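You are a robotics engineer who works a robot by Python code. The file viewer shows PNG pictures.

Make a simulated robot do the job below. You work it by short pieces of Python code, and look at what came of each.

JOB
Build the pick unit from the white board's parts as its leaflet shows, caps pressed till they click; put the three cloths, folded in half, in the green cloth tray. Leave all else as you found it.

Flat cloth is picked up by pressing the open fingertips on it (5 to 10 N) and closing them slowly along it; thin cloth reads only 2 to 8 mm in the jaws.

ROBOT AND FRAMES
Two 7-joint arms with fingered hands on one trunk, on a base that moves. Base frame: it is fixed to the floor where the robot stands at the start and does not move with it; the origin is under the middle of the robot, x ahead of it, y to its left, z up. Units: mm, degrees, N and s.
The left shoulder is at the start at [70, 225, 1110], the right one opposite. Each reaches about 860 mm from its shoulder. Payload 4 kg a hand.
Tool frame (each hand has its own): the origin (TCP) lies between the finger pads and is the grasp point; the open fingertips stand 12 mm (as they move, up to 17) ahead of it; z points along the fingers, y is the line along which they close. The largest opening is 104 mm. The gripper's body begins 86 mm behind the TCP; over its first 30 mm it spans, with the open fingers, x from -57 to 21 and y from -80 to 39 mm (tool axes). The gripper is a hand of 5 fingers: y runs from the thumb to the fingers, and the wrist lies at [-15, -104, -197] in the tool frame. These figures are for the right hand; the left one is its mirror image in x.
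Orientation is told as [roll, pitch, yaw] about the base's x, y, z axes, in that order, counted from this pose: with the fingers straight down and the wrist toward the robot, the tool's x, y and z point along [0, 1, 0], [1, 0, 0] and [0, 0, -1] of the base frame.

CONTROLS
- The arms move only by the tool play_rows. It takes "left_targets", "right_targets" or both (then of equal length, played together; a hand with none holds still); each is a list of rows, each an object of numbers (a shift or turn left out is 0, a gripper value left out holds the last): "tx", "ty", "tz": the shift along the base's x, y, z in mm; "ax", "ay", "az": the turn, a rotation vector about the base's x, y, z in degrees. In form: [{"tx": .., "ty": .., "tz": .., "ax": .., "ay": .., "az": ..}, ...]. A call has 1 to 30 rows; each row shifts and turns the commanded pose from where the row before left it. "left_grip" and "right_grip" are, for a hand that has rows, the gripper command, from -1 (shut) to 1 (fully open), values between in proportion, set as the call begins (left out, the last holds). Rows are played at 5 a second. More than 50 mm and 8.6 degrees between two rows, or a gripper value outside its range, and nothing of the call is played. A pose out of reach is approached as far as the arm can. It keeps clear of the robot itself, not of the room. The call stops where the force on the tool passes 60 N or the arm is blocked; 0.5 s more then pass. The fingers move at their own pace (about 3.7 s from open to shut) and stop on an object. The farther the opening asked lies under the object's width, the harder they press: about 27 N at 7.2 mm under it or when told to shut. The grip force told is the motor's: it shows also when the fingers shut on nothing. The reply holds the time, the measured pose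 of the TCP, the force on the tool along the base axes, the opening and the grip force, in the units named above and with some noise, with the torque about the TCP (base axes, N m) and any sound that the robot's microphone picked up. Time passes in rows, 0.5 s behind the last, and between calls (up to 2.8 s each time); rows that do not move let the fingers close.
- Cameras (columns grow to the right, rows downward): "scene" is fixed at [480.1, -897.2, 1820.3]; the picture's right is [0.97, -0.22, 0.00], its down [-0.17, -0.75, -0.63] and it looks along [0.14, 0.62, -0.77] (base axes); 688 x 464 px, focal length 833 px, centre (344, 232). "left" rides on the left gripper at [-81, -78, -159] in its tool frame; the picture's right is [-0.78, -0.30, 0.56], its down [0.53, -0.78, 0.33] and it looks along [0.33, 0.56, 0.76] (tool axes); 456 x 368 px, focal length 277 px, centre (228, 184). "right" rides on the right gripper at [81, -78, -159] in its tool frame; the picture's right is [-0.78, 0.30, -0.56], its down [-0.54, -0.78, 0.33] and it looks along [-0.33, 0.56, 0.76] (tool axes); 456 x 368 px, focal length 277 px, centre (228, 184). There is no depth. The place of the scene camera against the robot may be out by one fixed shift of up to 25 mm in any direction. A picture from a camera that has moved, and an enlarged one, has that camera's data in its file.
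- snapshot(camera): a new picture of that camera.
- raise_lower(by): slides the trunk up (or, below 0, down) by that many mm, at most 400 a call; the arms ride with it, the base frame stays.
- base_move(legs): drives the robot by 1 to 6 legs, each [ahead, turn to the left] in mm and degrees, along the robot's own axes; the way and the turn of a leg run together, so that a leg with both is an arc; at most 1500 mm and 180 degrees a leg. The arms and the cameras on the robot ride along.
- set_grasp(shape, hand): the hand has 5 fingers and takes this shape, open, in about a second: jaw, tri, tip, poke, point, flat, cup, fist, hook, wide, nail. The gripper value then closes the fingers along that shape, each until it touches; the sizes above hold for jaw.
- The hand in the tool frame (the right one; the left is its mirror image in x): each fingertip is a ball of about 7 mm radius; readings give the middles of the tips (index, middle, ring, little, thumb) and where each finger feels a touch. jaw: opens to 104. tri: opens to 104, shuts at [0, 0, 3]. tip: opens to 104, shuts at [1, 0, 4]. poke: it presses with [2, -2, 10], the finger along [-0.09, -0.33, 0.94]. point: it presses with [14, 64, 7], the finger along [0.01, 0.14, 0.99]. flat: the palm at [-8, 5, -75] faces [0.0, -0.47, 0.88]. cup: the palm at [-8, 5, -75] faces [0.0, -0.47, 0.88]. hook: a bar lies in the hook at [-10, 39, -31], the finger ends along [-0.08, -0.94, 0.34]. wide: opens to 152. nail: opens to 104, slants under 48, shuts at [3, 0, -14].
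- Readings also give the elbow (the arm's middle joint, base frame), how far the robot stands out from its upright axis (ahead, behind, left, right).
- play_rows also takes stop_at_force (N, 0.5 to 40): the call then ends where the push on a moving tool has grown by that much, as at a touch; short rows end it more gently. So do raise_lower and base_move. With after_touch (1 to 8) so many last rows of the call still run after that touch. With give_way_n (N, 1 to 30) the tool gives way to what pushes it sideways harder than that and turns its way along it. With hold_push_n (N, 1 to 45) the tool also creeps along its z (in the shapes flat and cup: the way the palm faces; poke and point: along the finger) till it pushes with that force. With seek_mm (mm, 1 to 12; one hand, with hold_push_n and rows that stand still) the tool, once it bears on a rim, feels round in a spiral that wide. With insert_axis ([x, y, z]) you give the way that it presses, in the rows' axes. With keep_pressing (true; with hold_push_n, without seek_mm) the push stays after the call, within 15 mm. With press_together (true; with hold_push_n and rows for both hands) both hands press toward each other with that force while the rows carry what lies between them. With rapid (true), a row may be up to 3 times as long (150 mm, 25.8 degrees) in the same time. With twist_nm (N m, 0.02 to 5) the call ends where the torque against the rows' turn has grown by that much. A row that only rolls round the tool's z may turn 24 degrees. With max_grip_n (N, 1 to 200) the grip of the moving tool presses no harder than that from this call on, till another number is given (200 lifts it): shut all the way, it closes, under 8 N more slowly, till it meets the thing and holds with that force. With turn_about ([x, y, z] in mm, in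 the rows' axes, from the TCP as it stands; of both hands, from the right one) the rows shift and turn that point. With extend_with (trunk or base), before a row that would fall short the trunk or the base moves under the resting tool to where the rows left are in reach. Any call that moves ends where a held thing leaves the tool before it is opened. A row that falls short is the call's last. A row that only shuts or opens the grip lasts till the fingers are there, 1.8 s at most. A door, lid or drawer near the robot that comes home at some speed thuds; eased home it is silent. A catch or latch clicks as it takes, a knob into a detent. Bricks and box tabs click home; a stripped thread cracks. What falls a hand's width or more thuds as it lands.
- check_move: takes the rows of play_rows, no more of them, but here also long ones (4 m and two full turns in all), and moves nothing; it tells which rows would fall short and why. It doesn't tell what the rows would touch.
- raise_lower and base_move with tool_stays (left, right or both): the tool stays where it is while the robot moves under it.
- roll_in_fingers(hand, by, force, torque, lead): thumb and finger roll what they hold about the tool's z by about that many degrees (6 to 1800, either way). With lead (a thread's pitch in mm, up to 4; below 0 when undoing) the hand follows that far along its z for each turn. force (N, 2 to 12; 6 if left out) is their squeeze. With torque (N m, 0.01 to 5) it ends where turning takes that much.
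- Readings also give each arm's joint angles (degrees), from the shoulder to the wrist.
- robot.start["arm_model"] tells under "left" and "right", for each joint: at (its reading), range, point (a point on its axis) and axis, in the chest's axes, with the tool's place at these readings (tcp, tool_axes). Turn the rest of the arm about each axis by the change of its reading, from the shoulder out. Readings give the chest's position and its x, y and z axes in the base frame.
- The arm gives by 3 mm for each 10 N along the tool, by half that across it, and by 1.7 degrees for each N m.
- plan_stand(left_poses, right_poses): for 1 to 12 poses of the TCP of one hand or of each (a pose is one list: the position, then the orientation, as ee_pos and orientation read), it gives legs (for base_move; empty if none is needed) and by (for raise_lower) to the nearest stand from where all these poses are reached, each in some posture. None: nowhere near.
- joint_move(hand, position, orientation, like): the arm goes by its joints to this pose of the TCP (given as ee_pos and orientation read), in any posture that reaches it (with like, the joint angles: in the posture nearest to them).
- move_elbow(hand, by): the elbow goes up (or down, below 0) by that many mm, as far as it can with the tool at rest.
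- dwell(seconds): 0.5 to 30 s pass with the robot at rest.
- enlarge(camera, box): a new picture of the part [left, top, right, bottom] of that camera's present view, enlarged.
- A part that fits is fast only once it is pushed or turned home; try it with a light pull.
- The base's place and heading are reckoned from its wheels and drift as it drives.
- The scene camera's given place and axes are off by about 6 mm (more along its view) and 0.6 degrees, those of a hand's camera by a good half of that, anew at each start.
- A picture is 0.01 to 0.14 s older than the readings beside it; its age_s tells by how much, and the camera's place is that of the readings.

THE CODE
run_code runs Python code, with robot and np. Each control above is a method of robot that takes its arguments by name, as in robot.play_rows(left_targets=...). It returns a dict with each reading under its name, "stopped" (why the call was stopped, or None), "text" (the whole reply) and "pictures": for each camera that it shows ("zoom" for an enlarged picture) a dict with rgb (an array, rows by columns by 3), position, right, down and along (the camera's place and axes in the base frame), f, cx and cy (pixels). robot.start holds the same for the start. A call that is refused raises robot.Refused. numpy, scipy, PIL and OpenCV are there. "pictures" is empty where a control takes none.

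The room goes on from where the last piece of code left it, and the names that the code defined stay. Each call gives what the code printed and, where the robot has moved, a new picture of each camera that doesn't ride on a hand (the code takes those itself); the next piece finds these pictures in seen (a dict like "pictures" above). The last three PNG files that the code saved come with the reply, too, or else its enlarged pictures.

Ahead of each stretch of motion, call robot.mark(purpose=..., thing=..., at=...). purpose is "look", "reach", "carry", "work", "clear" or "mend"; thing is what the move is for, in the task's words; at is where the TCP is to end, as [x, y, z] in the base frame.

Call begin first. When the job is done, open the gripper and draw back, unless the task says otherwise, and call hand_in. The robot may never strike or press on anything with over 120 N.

Request:
begin()

```text
The code runs in /workdir/runs/start0.
time_s: 0.0
left_ee_pos: [610.4, -24.7, 1119.8]
left_orientation: [0.0, 0.0, 0.1]
left_ft_force: [0.0, 0.0, 0.0]
left_moment: [0.0, 0.0, 0.0]
left_opening: 103.7
left_gripper_force: 0.1
left_shape: jaw
left_fingertips: [[-6.0, 58.2, 2.5], [10.4, 58.2, 4.3], [28.7, 59.3, 0.5], [43.1, 56.8, -18.6], [-0.3, -58.3, 1.8]]
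left_joint angles: [103.4, 7.6, -71.1, 73.6, 63.0, -97.2, 60.4]
left_elbow: [389.0, 250.0, 1193.0]
right_ee_pos: [439.6, -424.2, 1016.5]
right_orientation: [0.0, 0.0, 0.0]
right_ft_force: [0.0, 0.0, 0.0]
right_moment: [0.0, 0.0, 0.0]
right_opening: 103.7
right_gripper_force: 0.1
right_shape: jaw
right_fingertips: [[5.9, 58.3, 3.2], [-11.3, 58.7, 4.6], [-28.3, 60.2, -0.1], [-43.1, 57.2, -19.4], [0.1, -59.4, 1.7]]
right_joint angles: [17.5, 121.0, -18.2, 119.8, 101.8, -42.6, 24.9]
right_elbow: [39.0, -511.0, 1273.0]
trunk travel left (down, up): [-605.0, 335.0]
robot x, y, heading: [0.8, 0.0, -0.1]
stands out: [690.0, 270.0, 320.0, 590.0]
chest position: [0.2, -0.2, 1109.9]
chest axes: [[1.0, 0.0, -0.0001], [0.0, 1.0, 0.0002], [0.0001, -0.0002, 1.0]]
at 0 s; pictures: scene
```

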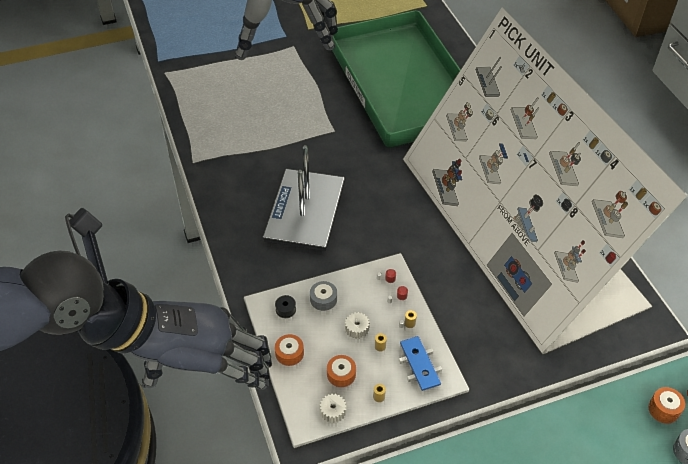

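```python
from PIL import Image
import json
print({k:v for k,v in robot.start.items() if k not in('pictures','text')})
sc=robot.start['pictures']['scene']
print({k:v for k,v in sc.items() if k!='rgb'})
def save(p,name,s=1):
    im=Image.fromarray(p['rgb'])
    if s!=1: im=im.resize((int(im.width*s),int(im.height*s)),Image.LANCZOS)
    im.save(name)
z=robot.enlarge(camera='scene',box=[400,0,688,360])
print(z['text'])
p=z['pictures']['zoom'];print({k:v for k,v in p.items() if k!='rgb'},p['rgb'].shape)
save(p,'leaf.png')
L=robot.snapshot(camera='left');R=robot.snapshot(camera='right')
save(L['pictures']['left'],'l.png',2);save(R['pictures']['right'],'r.png',2)
```

```text
{'stopped': None, 'time_s': 0.0, 'left_ee_pos': [610.4, -24.7, 1119.8], 'left_orientation': [0.0, 0.0, 0.1], 'left_ft_force': [0.0, 0.0, 0.0], 'left_moment': [0.0, 0.0, 0.0], 'left_opening': 103.7, 'left_gripper_force': 0.1, 'left_shape': 'jaw', 'left_fingertips': [[-6.0, 58.2, 2.5], [10.4, 58.2, 4.3], [28.7, 59.3, 0.5], [43.1, 56.8, -18.6], [-0.3, -58.3, 1.8]], 'left_joint angles': [103.4, 7.6, -71.1, 73.6, 63.0, -97.2, 60.4], 'left_elbow': [389.0, 250.0, 1193.0], 'right_ee_pos': [439.6, -424.2, 1016.5], 'right_orientation': [0.0, 0.0, 0.0], 'right_ft_force': [0.0, 0.0, 0.0], 'right_moment': [0.0, 0.0, 0.0], 'right_opening': 103.7, 'right_gripper_force': 0.1, 'right_shape': 'jaw', 'right_fingertips': [[5.9, 58.3, 3.2], [-11.3, 58.7, 4.6], [-28.3, 60.2, -0.1], [-43.1, 57.2, -19.4], [0.1, -59.4, 1.7]], 'right_joint angles': [17.5, 121.0, -18.2, 119.8, 101.8, -42.6, 24.9], 'right_elbow': [39.0, -511.0, 1273.0], 'trunk travel left (down, up)': [-605.0, 335.0], 'robot x, y, heading': [0.8, 0.0, -0.1], 'stands out': [690.0, 270.0, 320.0, 590.0], 'chest position': [0.2, -0.2, 1109.9], 'chest axes': [[1.0, 0.0,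 -0.0001], [0.0, 1.0, 0.0002], [0.0001, -0.0002, 1.0]], 'arm_model': {'left': {'at': [103.37, 7.59, -71.13, 73.59, 62.98, -97.18, 60.43], 'range': [[-66.0, 170.0], [-23.0, 147.0], [-147.0, 147.0], [2.0, 144.0], [-164.0, 164.0], [-115.0, 115.0], [-172.0, 172.0]], 'point': [[69.8, 155.2, 0.0], [69.8, 225.2, 0.0], [165.3, 238.3, 22.7], [389.0, 250.0, 82.6], [438.7, 172.3, 124.2], [505.6, -9.5, 207.4], [538.7, -9.4, 163.4]], 'axis': [[0.0, -1.0, 0.0002], [-0.2314, 0.0002, 0.9729], [-0.9643, -0.1321, -0.2294], [0.2605, -0.3208, -0.9106], [-0.3173, 0.8623, -0.3946], [-0.6939, -0.4947, -0.5231], [-0.6016, -0.0009, 0.7988]], 'slides': [False, False, False, False, False, False, False], 'tcp': [610.0, -24.3, 10.1], 'tool_axes': [[-0.0016, 1.0, -0.0001], [1.0, 0.0016, -0.0003], [-0.0003, -0.0001, -1.0]]}, 'right': {'at': [17.52, 120.99, -18.24, 119.78, 101.78, -42.64, 24.94], 'range': [[-66.0, 170.0], [-23.0, 147.0], [-147.0, 147.0], [2.0, 144.0], [-164.0, 164.0], [-115.0, 115.0], [-172.0, 172.0]], 'point': [[69.8, -154.8, 0.1], [69.8, -224.8, 0.1], [54.5, -309.7, 48.7], [38.4, -510.9, 162.8], [138.1, -499.0, 150.0], [334.8, -438.7, 104.1], [367.9, -438.8, 60.2]], 'axis': [[0.0, -1.0, 0.0002], [-0.9535, -0.0001, -0.3012], [-0.1551, -0.8572, 0.4911], [0.0533, 0.4892, 0.8706], [0.9332, 0.2859, -0.2177], [0.337, -0.9065, 0.2543], [0.6021, -0.0002, -0.7984]], 'slides': [False, False, False, False, False, False, False], 'tcp': [439.3, -423.8, -93.1], 'tool_axes': [[-0.0004, 1.0, -0.0005], [1.0, 0.0004, 0.0003], [0.0003, -0.0005, -1.0]]}}}
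{'position': array([ 480.1, -897.2, 1820.3]), 'right': array([ 0.975, -0.222,  0.   ]), 'down': array([-0.1718, -0.7545, -0.6334]), 'along': array([ 0.1406,  0.6176, -0.7738]), 'f': 832.9, 'cx': 344.0, 'cy': 232.0, 'age_s': 0.079}
1.29 times; it has an f, cx and cy of its own
{'position': array([ 480.1, -897.2, 1820.3]), 'right': array([ 0.975, -0.222,  0.   ]), 'down': array([-0.1718, -0.7545, -0.6334]), 'along': array([ 0.1406,  0.6176, -0.7738]), 'f': 1073.5, 'cx': 244.6, 'cy': 299.0, 'age_s': 0.079} (464, 688, 3)
at 0 s; pictures: leaf.png, l.png, r.png
```

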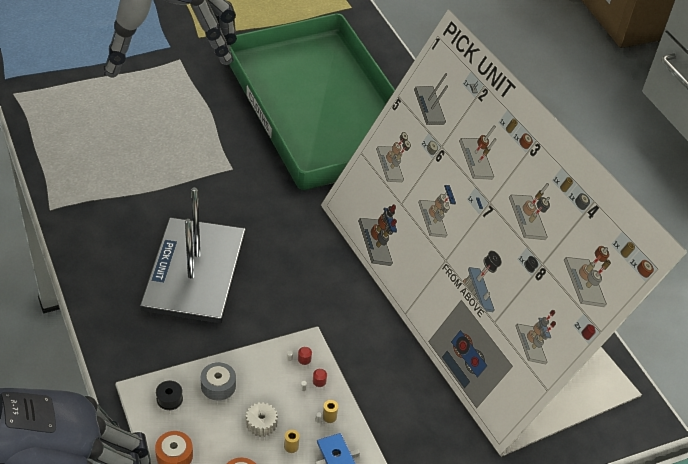

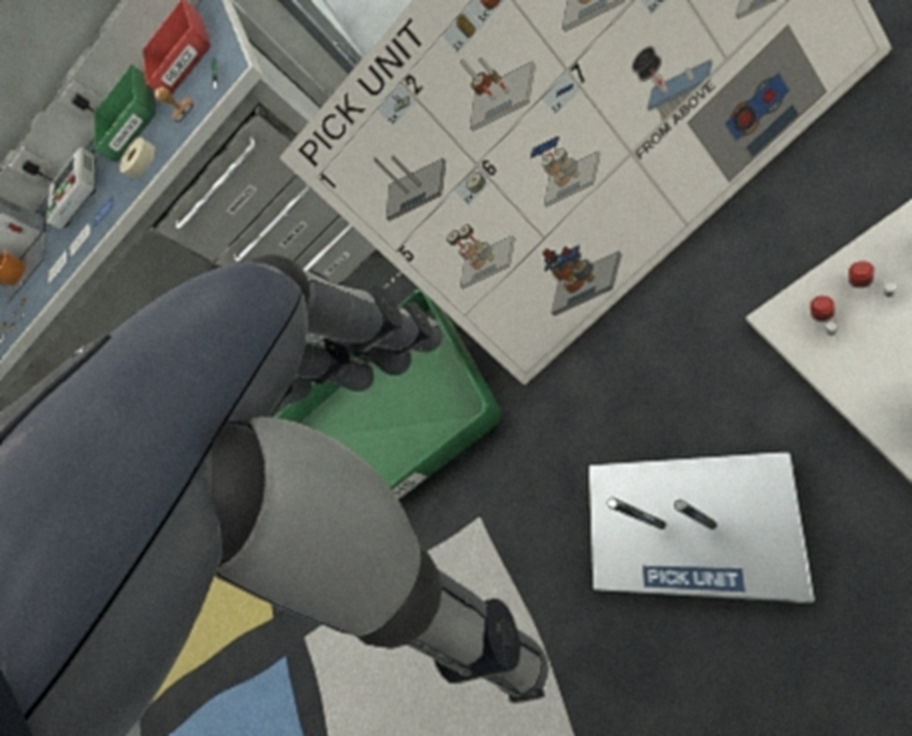

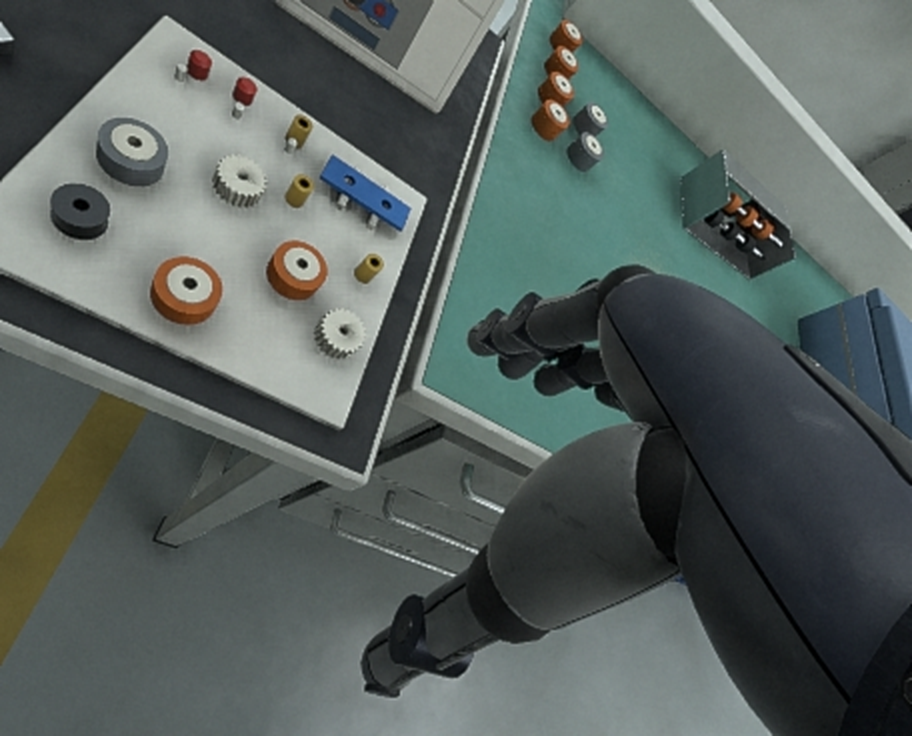

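```python
import cv2
def mosaic(cam,box,S=6):
    W,H=(688,464) if cam=='scene' else (456,368)
    base=robot.snapshot(camera=cam)['pictures'][cam] 
    tw,th=W/S,H/S
    x0,y0,x1,y1=box
    out=np.zeros((int((y1-y0)*S),int((x1-x0)*S),3),np.float32);wt=np.zeros(out.shape[:2],np.float32)
    nx=int(np.ceil((x1-x0)/(tw-6)));ny=int(np.ceil((y1-y0)/(th-6)))
    for j in range(ny):
        for i in range(nx):
            a=min(x0+i*(tw-6),W-tw);b=min(y0+j*(th-6),H-th)
            p=robot.enlarge(camera=cam,box=[a,b,a+tw,b+th])['pictures']['zoom']
            s=p['f']/base['f']
            # out pixel u -> base pixel x0+u/S -> zoom
            k=s/S
            M=np.array([[k,0,(x0-base['cx'])*s+p['cx']+0.5*k-0.5],[0,k,(y0-base['cy'])*s+p['cy']+0.5*k-0.5]])
            fl=cv2.INTER_LINEAR|cv2.WARP_INVERSE_MAP
            out+=cv2.warpAffine(p['rgb'].astype(np.float32),M,out.shape[1::-1],flags=fl)
            wt+=cv2.warpAffine(np.ones(p['rgb'].shape[:2],np.float32),M,out.shape[1::-1],flags=fl)
    out=(out/np.maximum(wt,1e-3)[...,None]).clip(0,255).astype(np.uint8)
    q=dict(base);q['rgb']=out;q['f']=base['f']*S;q['cx']=(base['cx']-x0)*S;q['cy']=(base['cy']-y0)*S
    return q
ML=mosaic('scene',[400,0,688,360])
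src=(np.array([[502,8],[687,196],[545,352],[404,160]])-[400,0])*6
Hm=cv2.getPerspectiveTransform(src.astype(np.float32),np.float32([[0,0],[2000,0],[2000,1500],[0,1500]]))
rect=cv2.warpPerspective(ML['rgb'],Hm,(2000,1500),flags=cv2.INTER_CUBIC)
Image.fromarray(rect).save('rect.png')
Image.fromarray(rect[150:1050,:1000]).save('rectA.png')
Image.fromarray(rect[150:1050,1000:]).save('rectB.png')
```

```text
at 0 s; pictures: rect.png, rectA.png, rectB.png
```

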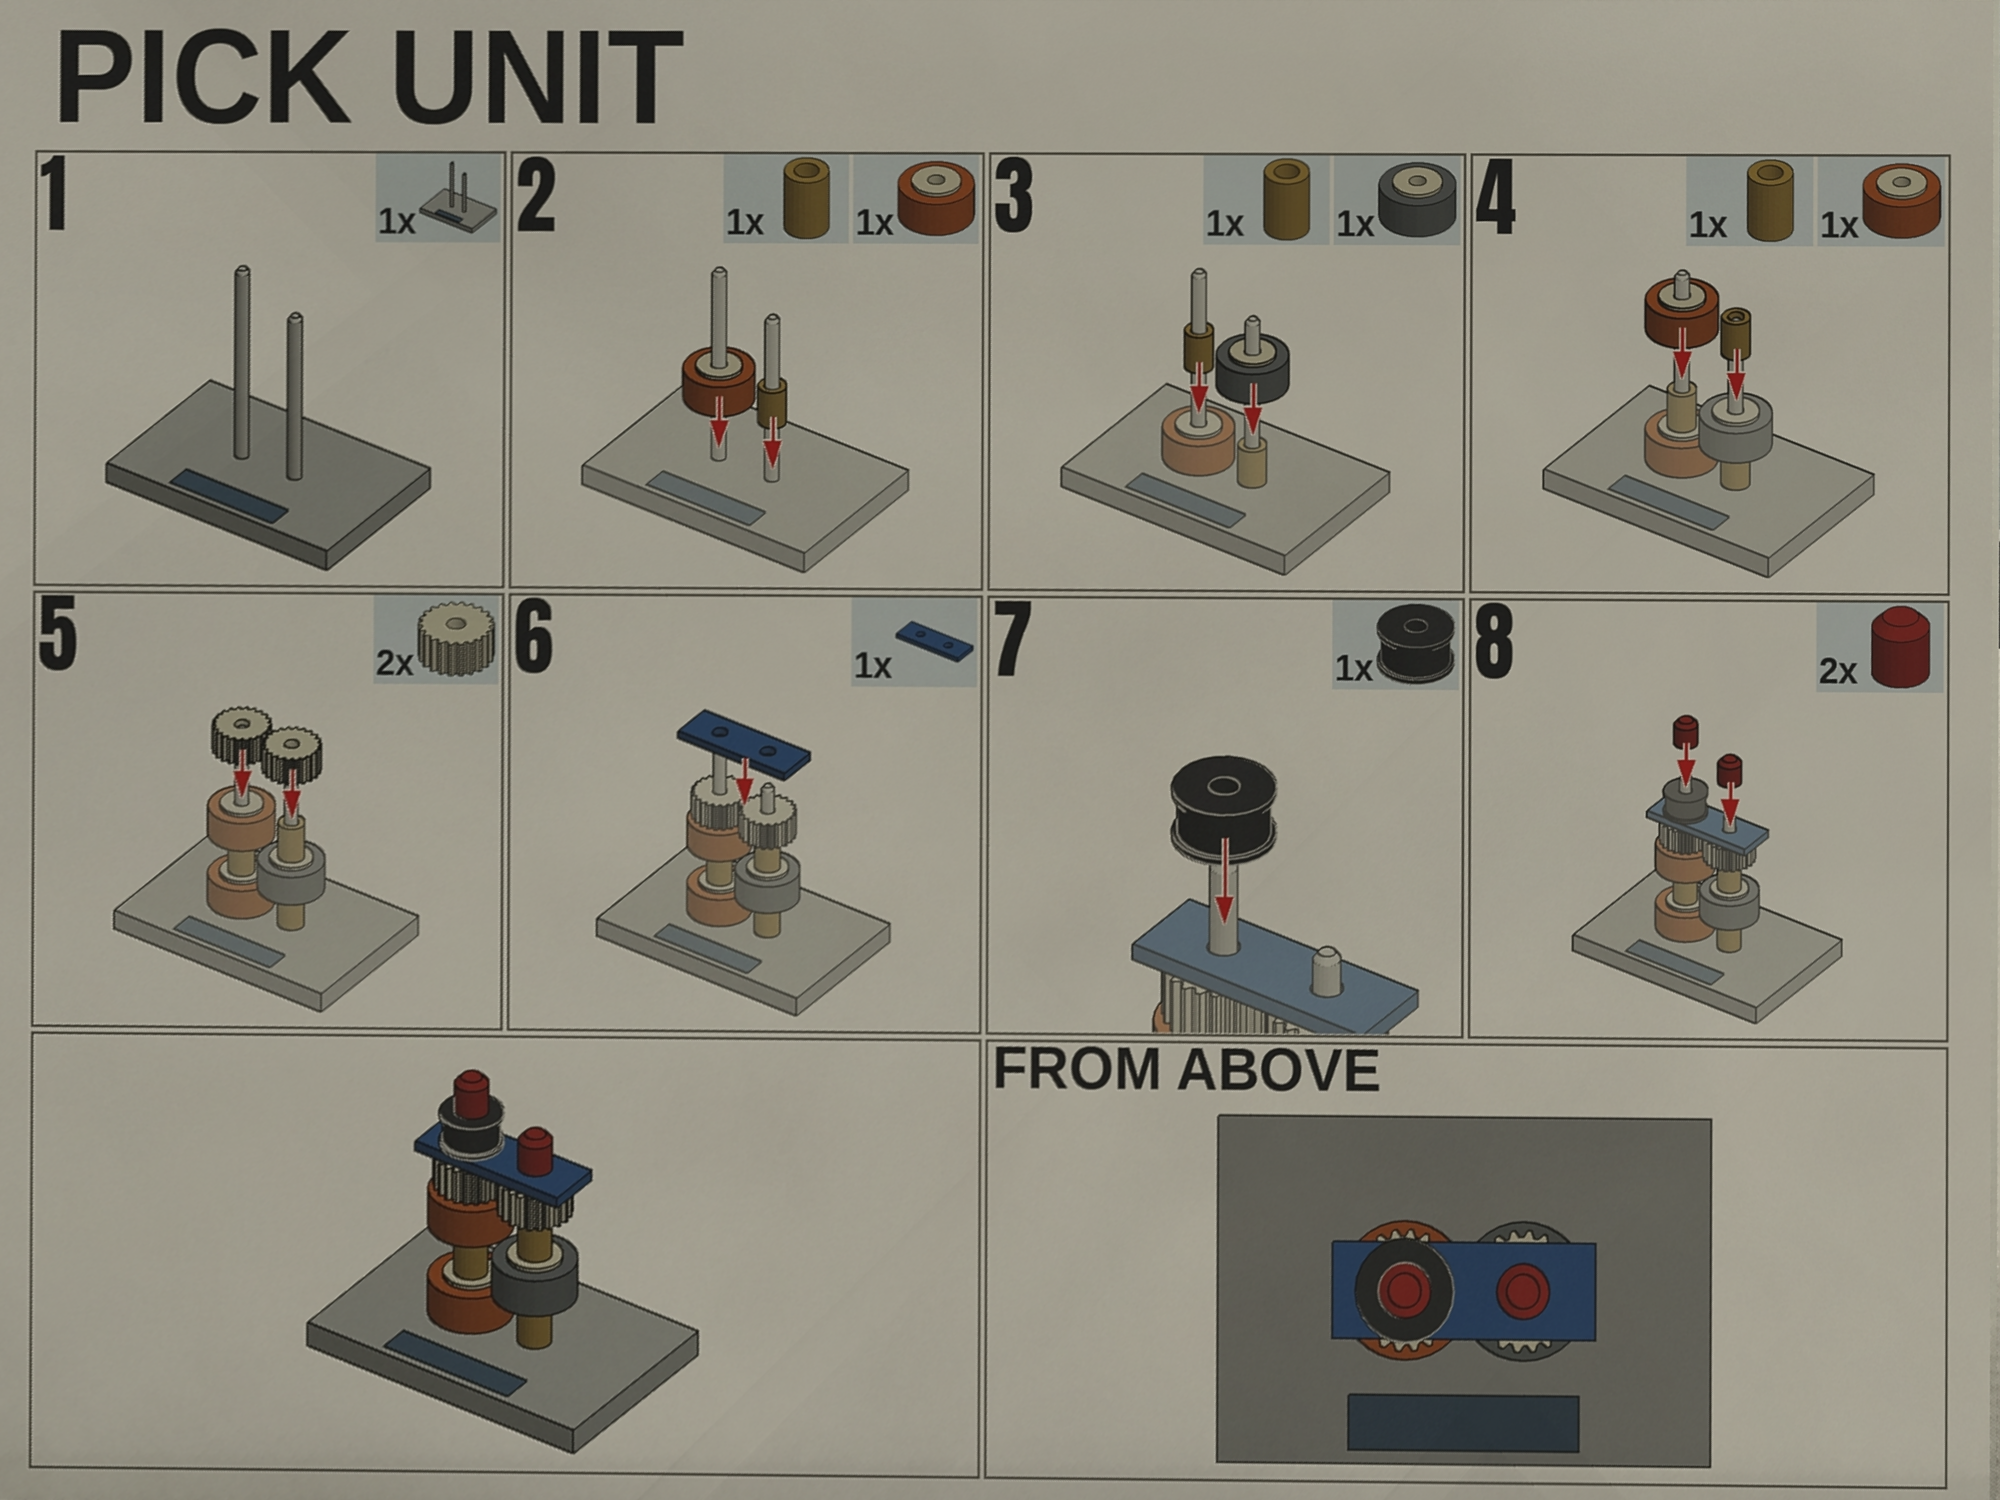

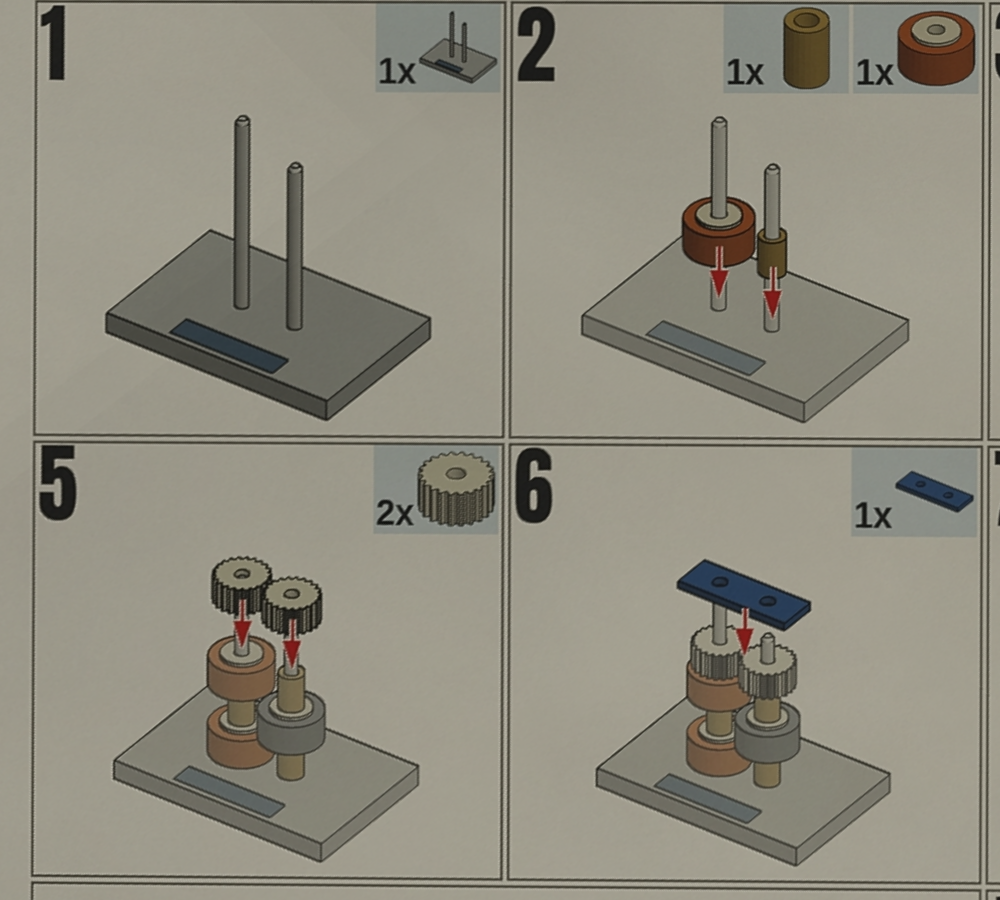

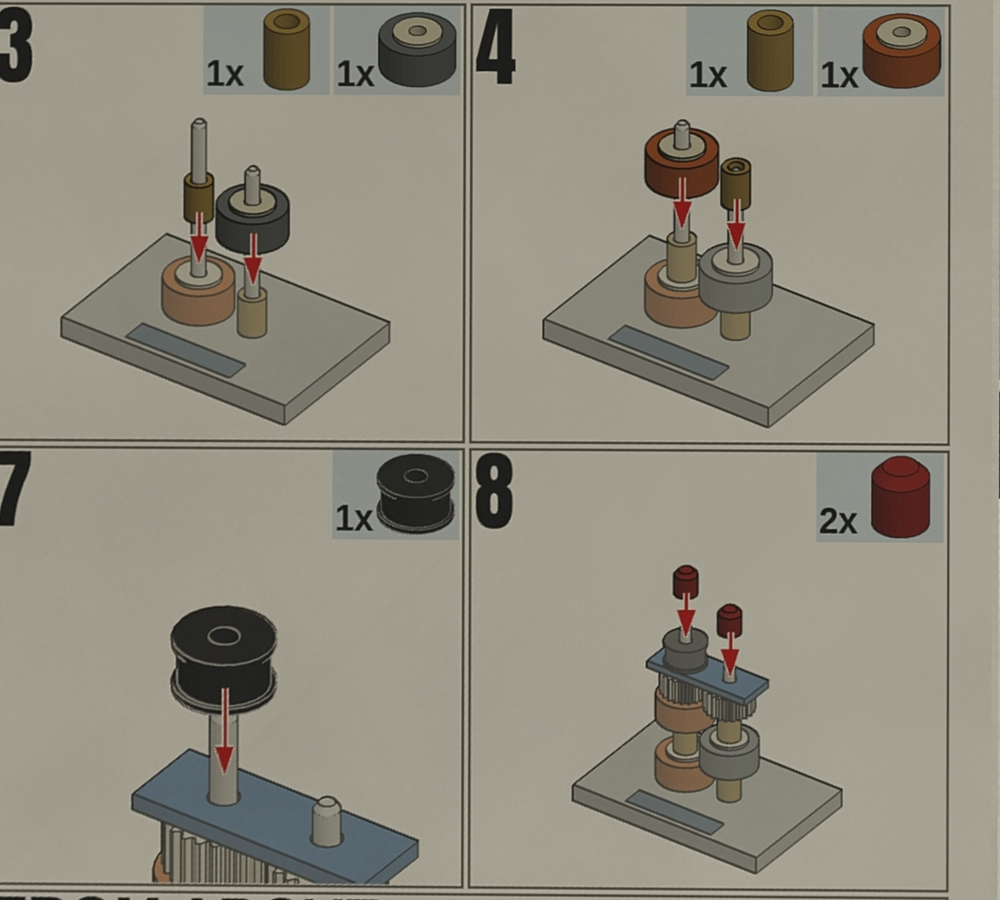

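```python
SB=mosaic('scene',[230,240,480,455]);save(SB,'sb.png')
SP=mosaic('scene',[250,130,370,260]);save(SP,'sp.png')
RB=mosaic('right',[0,0,230,225]);save(RB,'rb.png')
LP=mosaic('left',[280,90,456,320])
for q in (SB,SP,RB,LP): print({k:v for k,v in q.items() if k!='rgb'},q['rgb'].shape)
```

```text
{'position': array([ 480.1, -897.2, 1820.3]), 'right': array([ 0.975, -0.222,  0.   ]), 'down': array([-0.1718, -0.7545, -0.6334]), 'along': array([ 0.1406,  0.6176, -0.7738]), 'f': 4997.4, 'cx': 684.0, 'cy': -48.0, 'age_s': 0.079} (1290, 1500, 3)
{'position': array([ 480.1, -897.2, 1820.3]), 'right': array([ 0.975, -0.222,  0.   ]), 'down': array([-0.1718, -0.7545, -0.6334]), 'along': array([ 0.1406,  0.6176, -0.7738]), 'f': 4997.4, 'cx': 564.0, 'cy': 612.0, 'age_s': 0.079} (780, 720, 3)
{'position': array([ 360.9, -342.7, 1175.7]), 'right': array([ 0.2961, -0.776 ,  0.5569]), 'down': array([-0.777 , -0.5348, -0.3321]), 'along': array([ 0.5555, -0.3344, -0.7613]), 'f': 1660.8000000000002, 'cx': 1368.0, 'cy': 1104.0, 'age_s': 0.028} (1350, 1380, 3)
{'position': array([ 533.5, -105.8, 1278. ]), 'right': array([-0.2954, -0.7767, -0.5564]), 'down': array([-0.778 ,  0.5336, -0.3318]), 'along': array([ 0.5546,  0.3349, -0.7618]), 'f': 1660.8000000000002, 'cx': -312.0, 'cy': 564.0, 'age_s': 0.035} (1380, 1056, 3)
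at 0 s; pictures: sb.png, sp.png, rb.png
```

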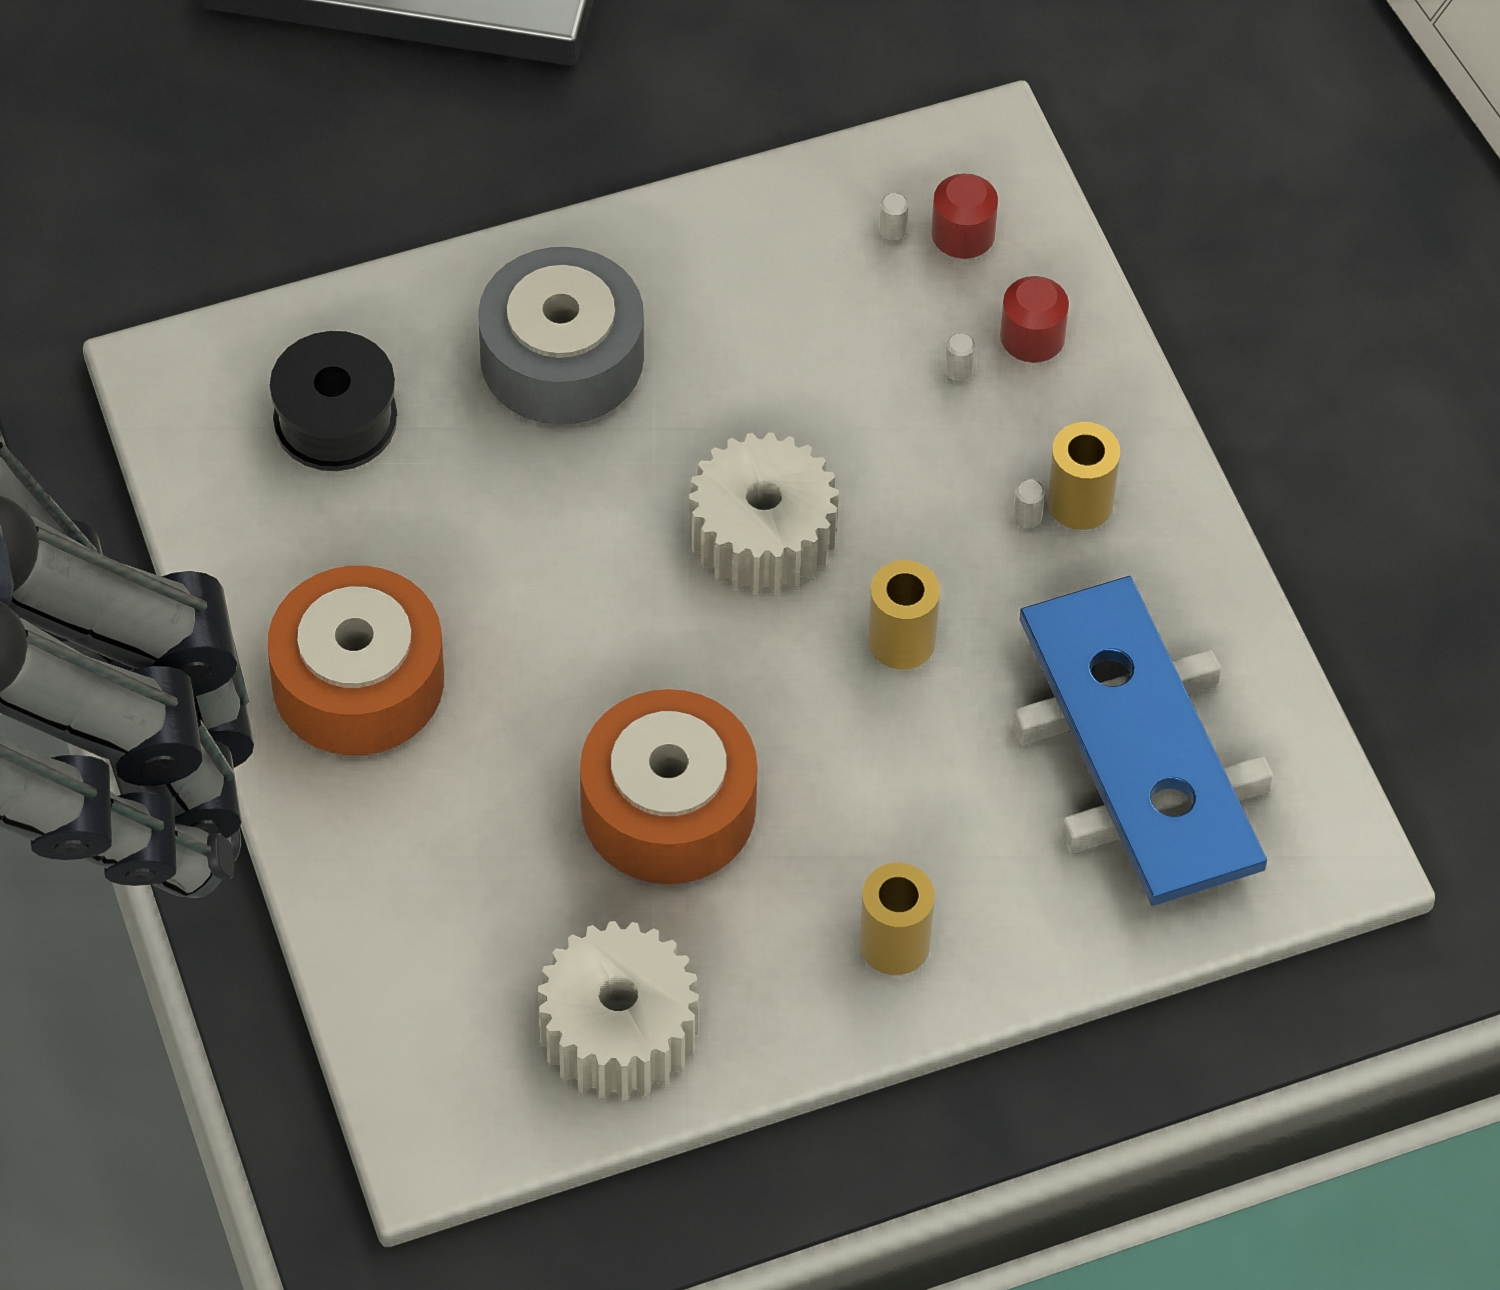

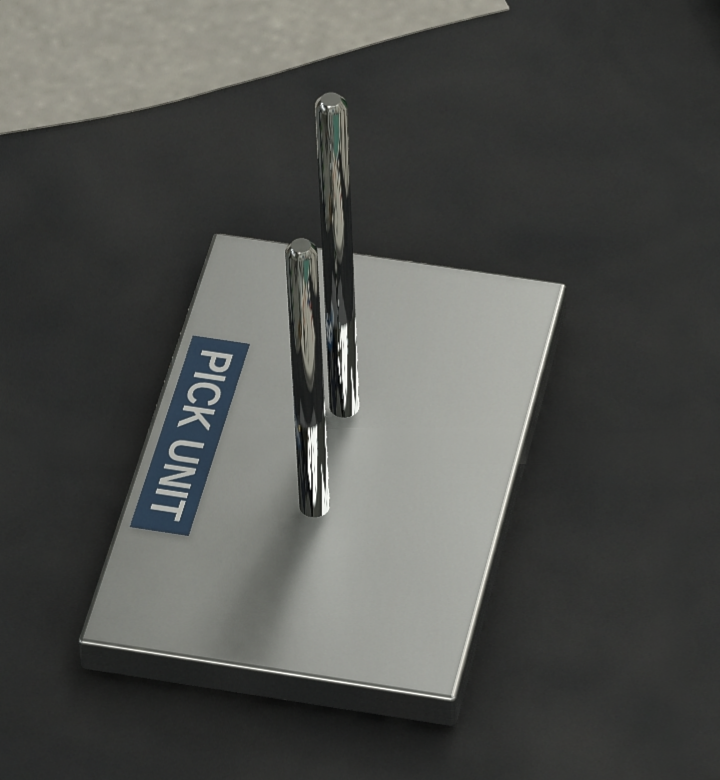

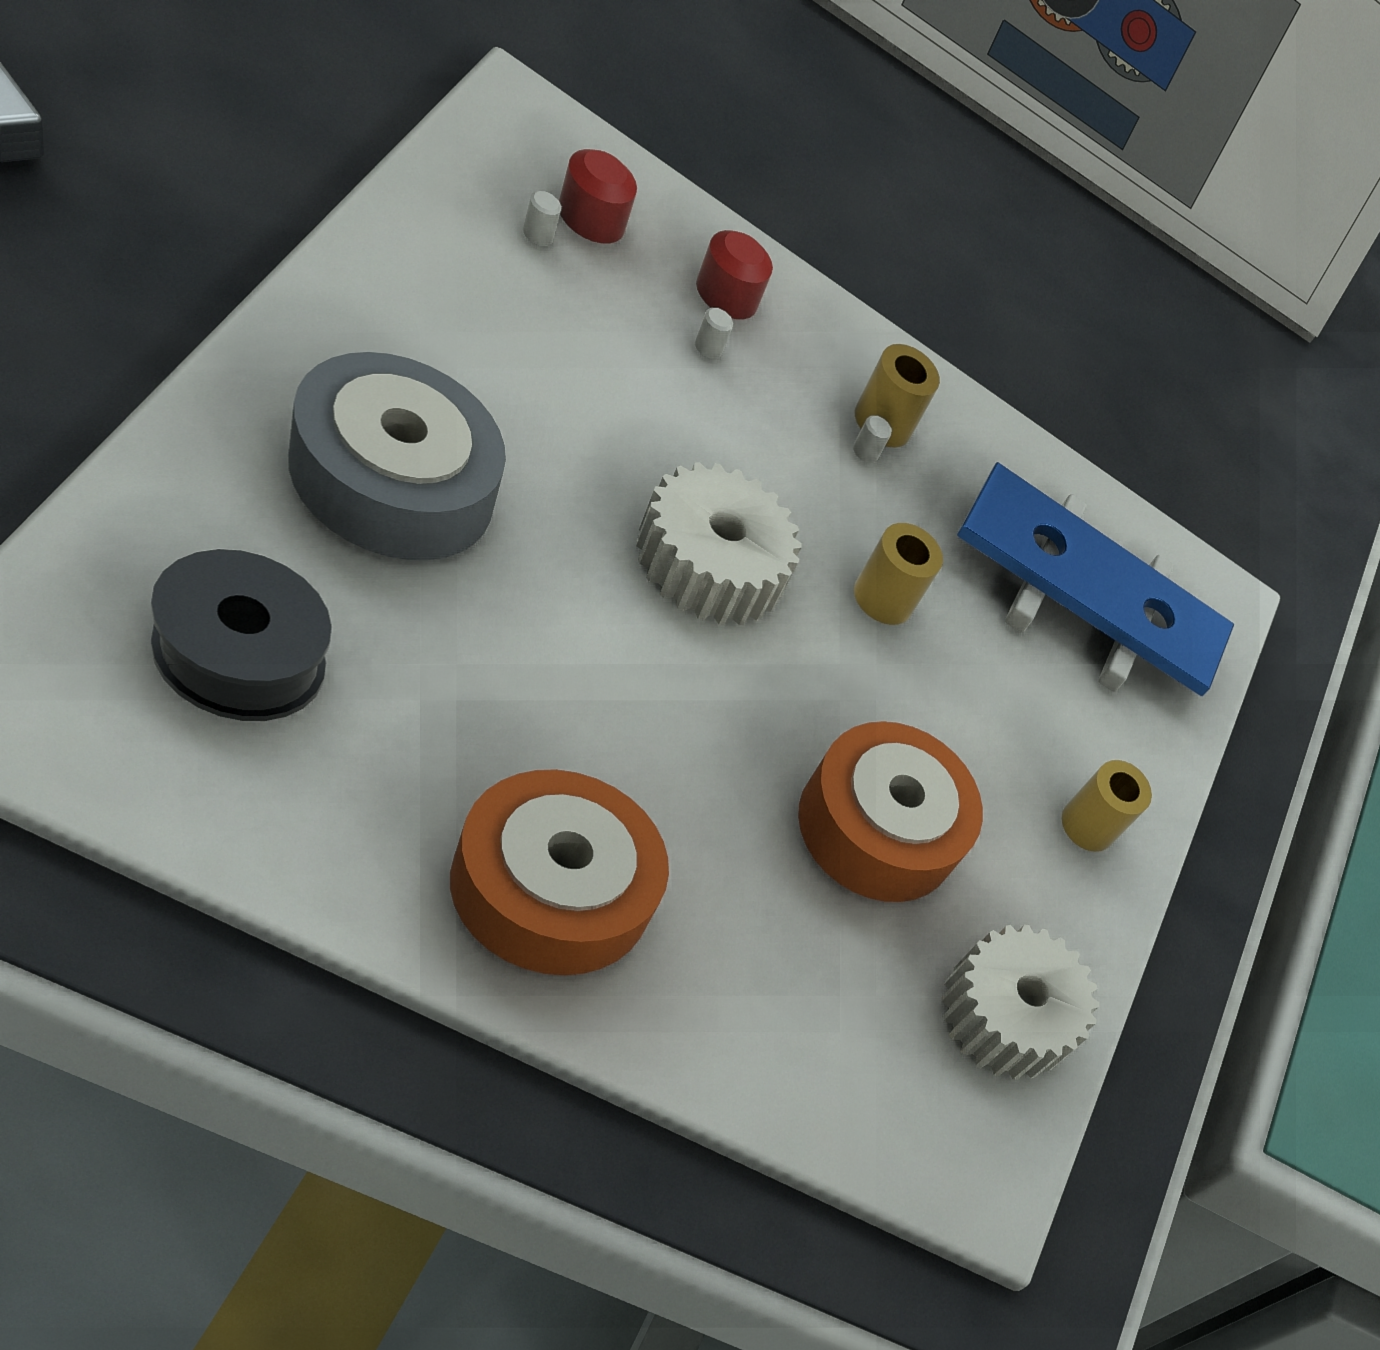

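```python
save(LP,'lp.png')
SC=mosaic('scene',[130,0,480,175],S=4);save(SC,'scl.png')
LC=mosaic('left',[60,120,300,368],S=4);save(LC,'lc.png')
```

```text
at 0 s; pictures: lp.png, scl.png, lc.png
```

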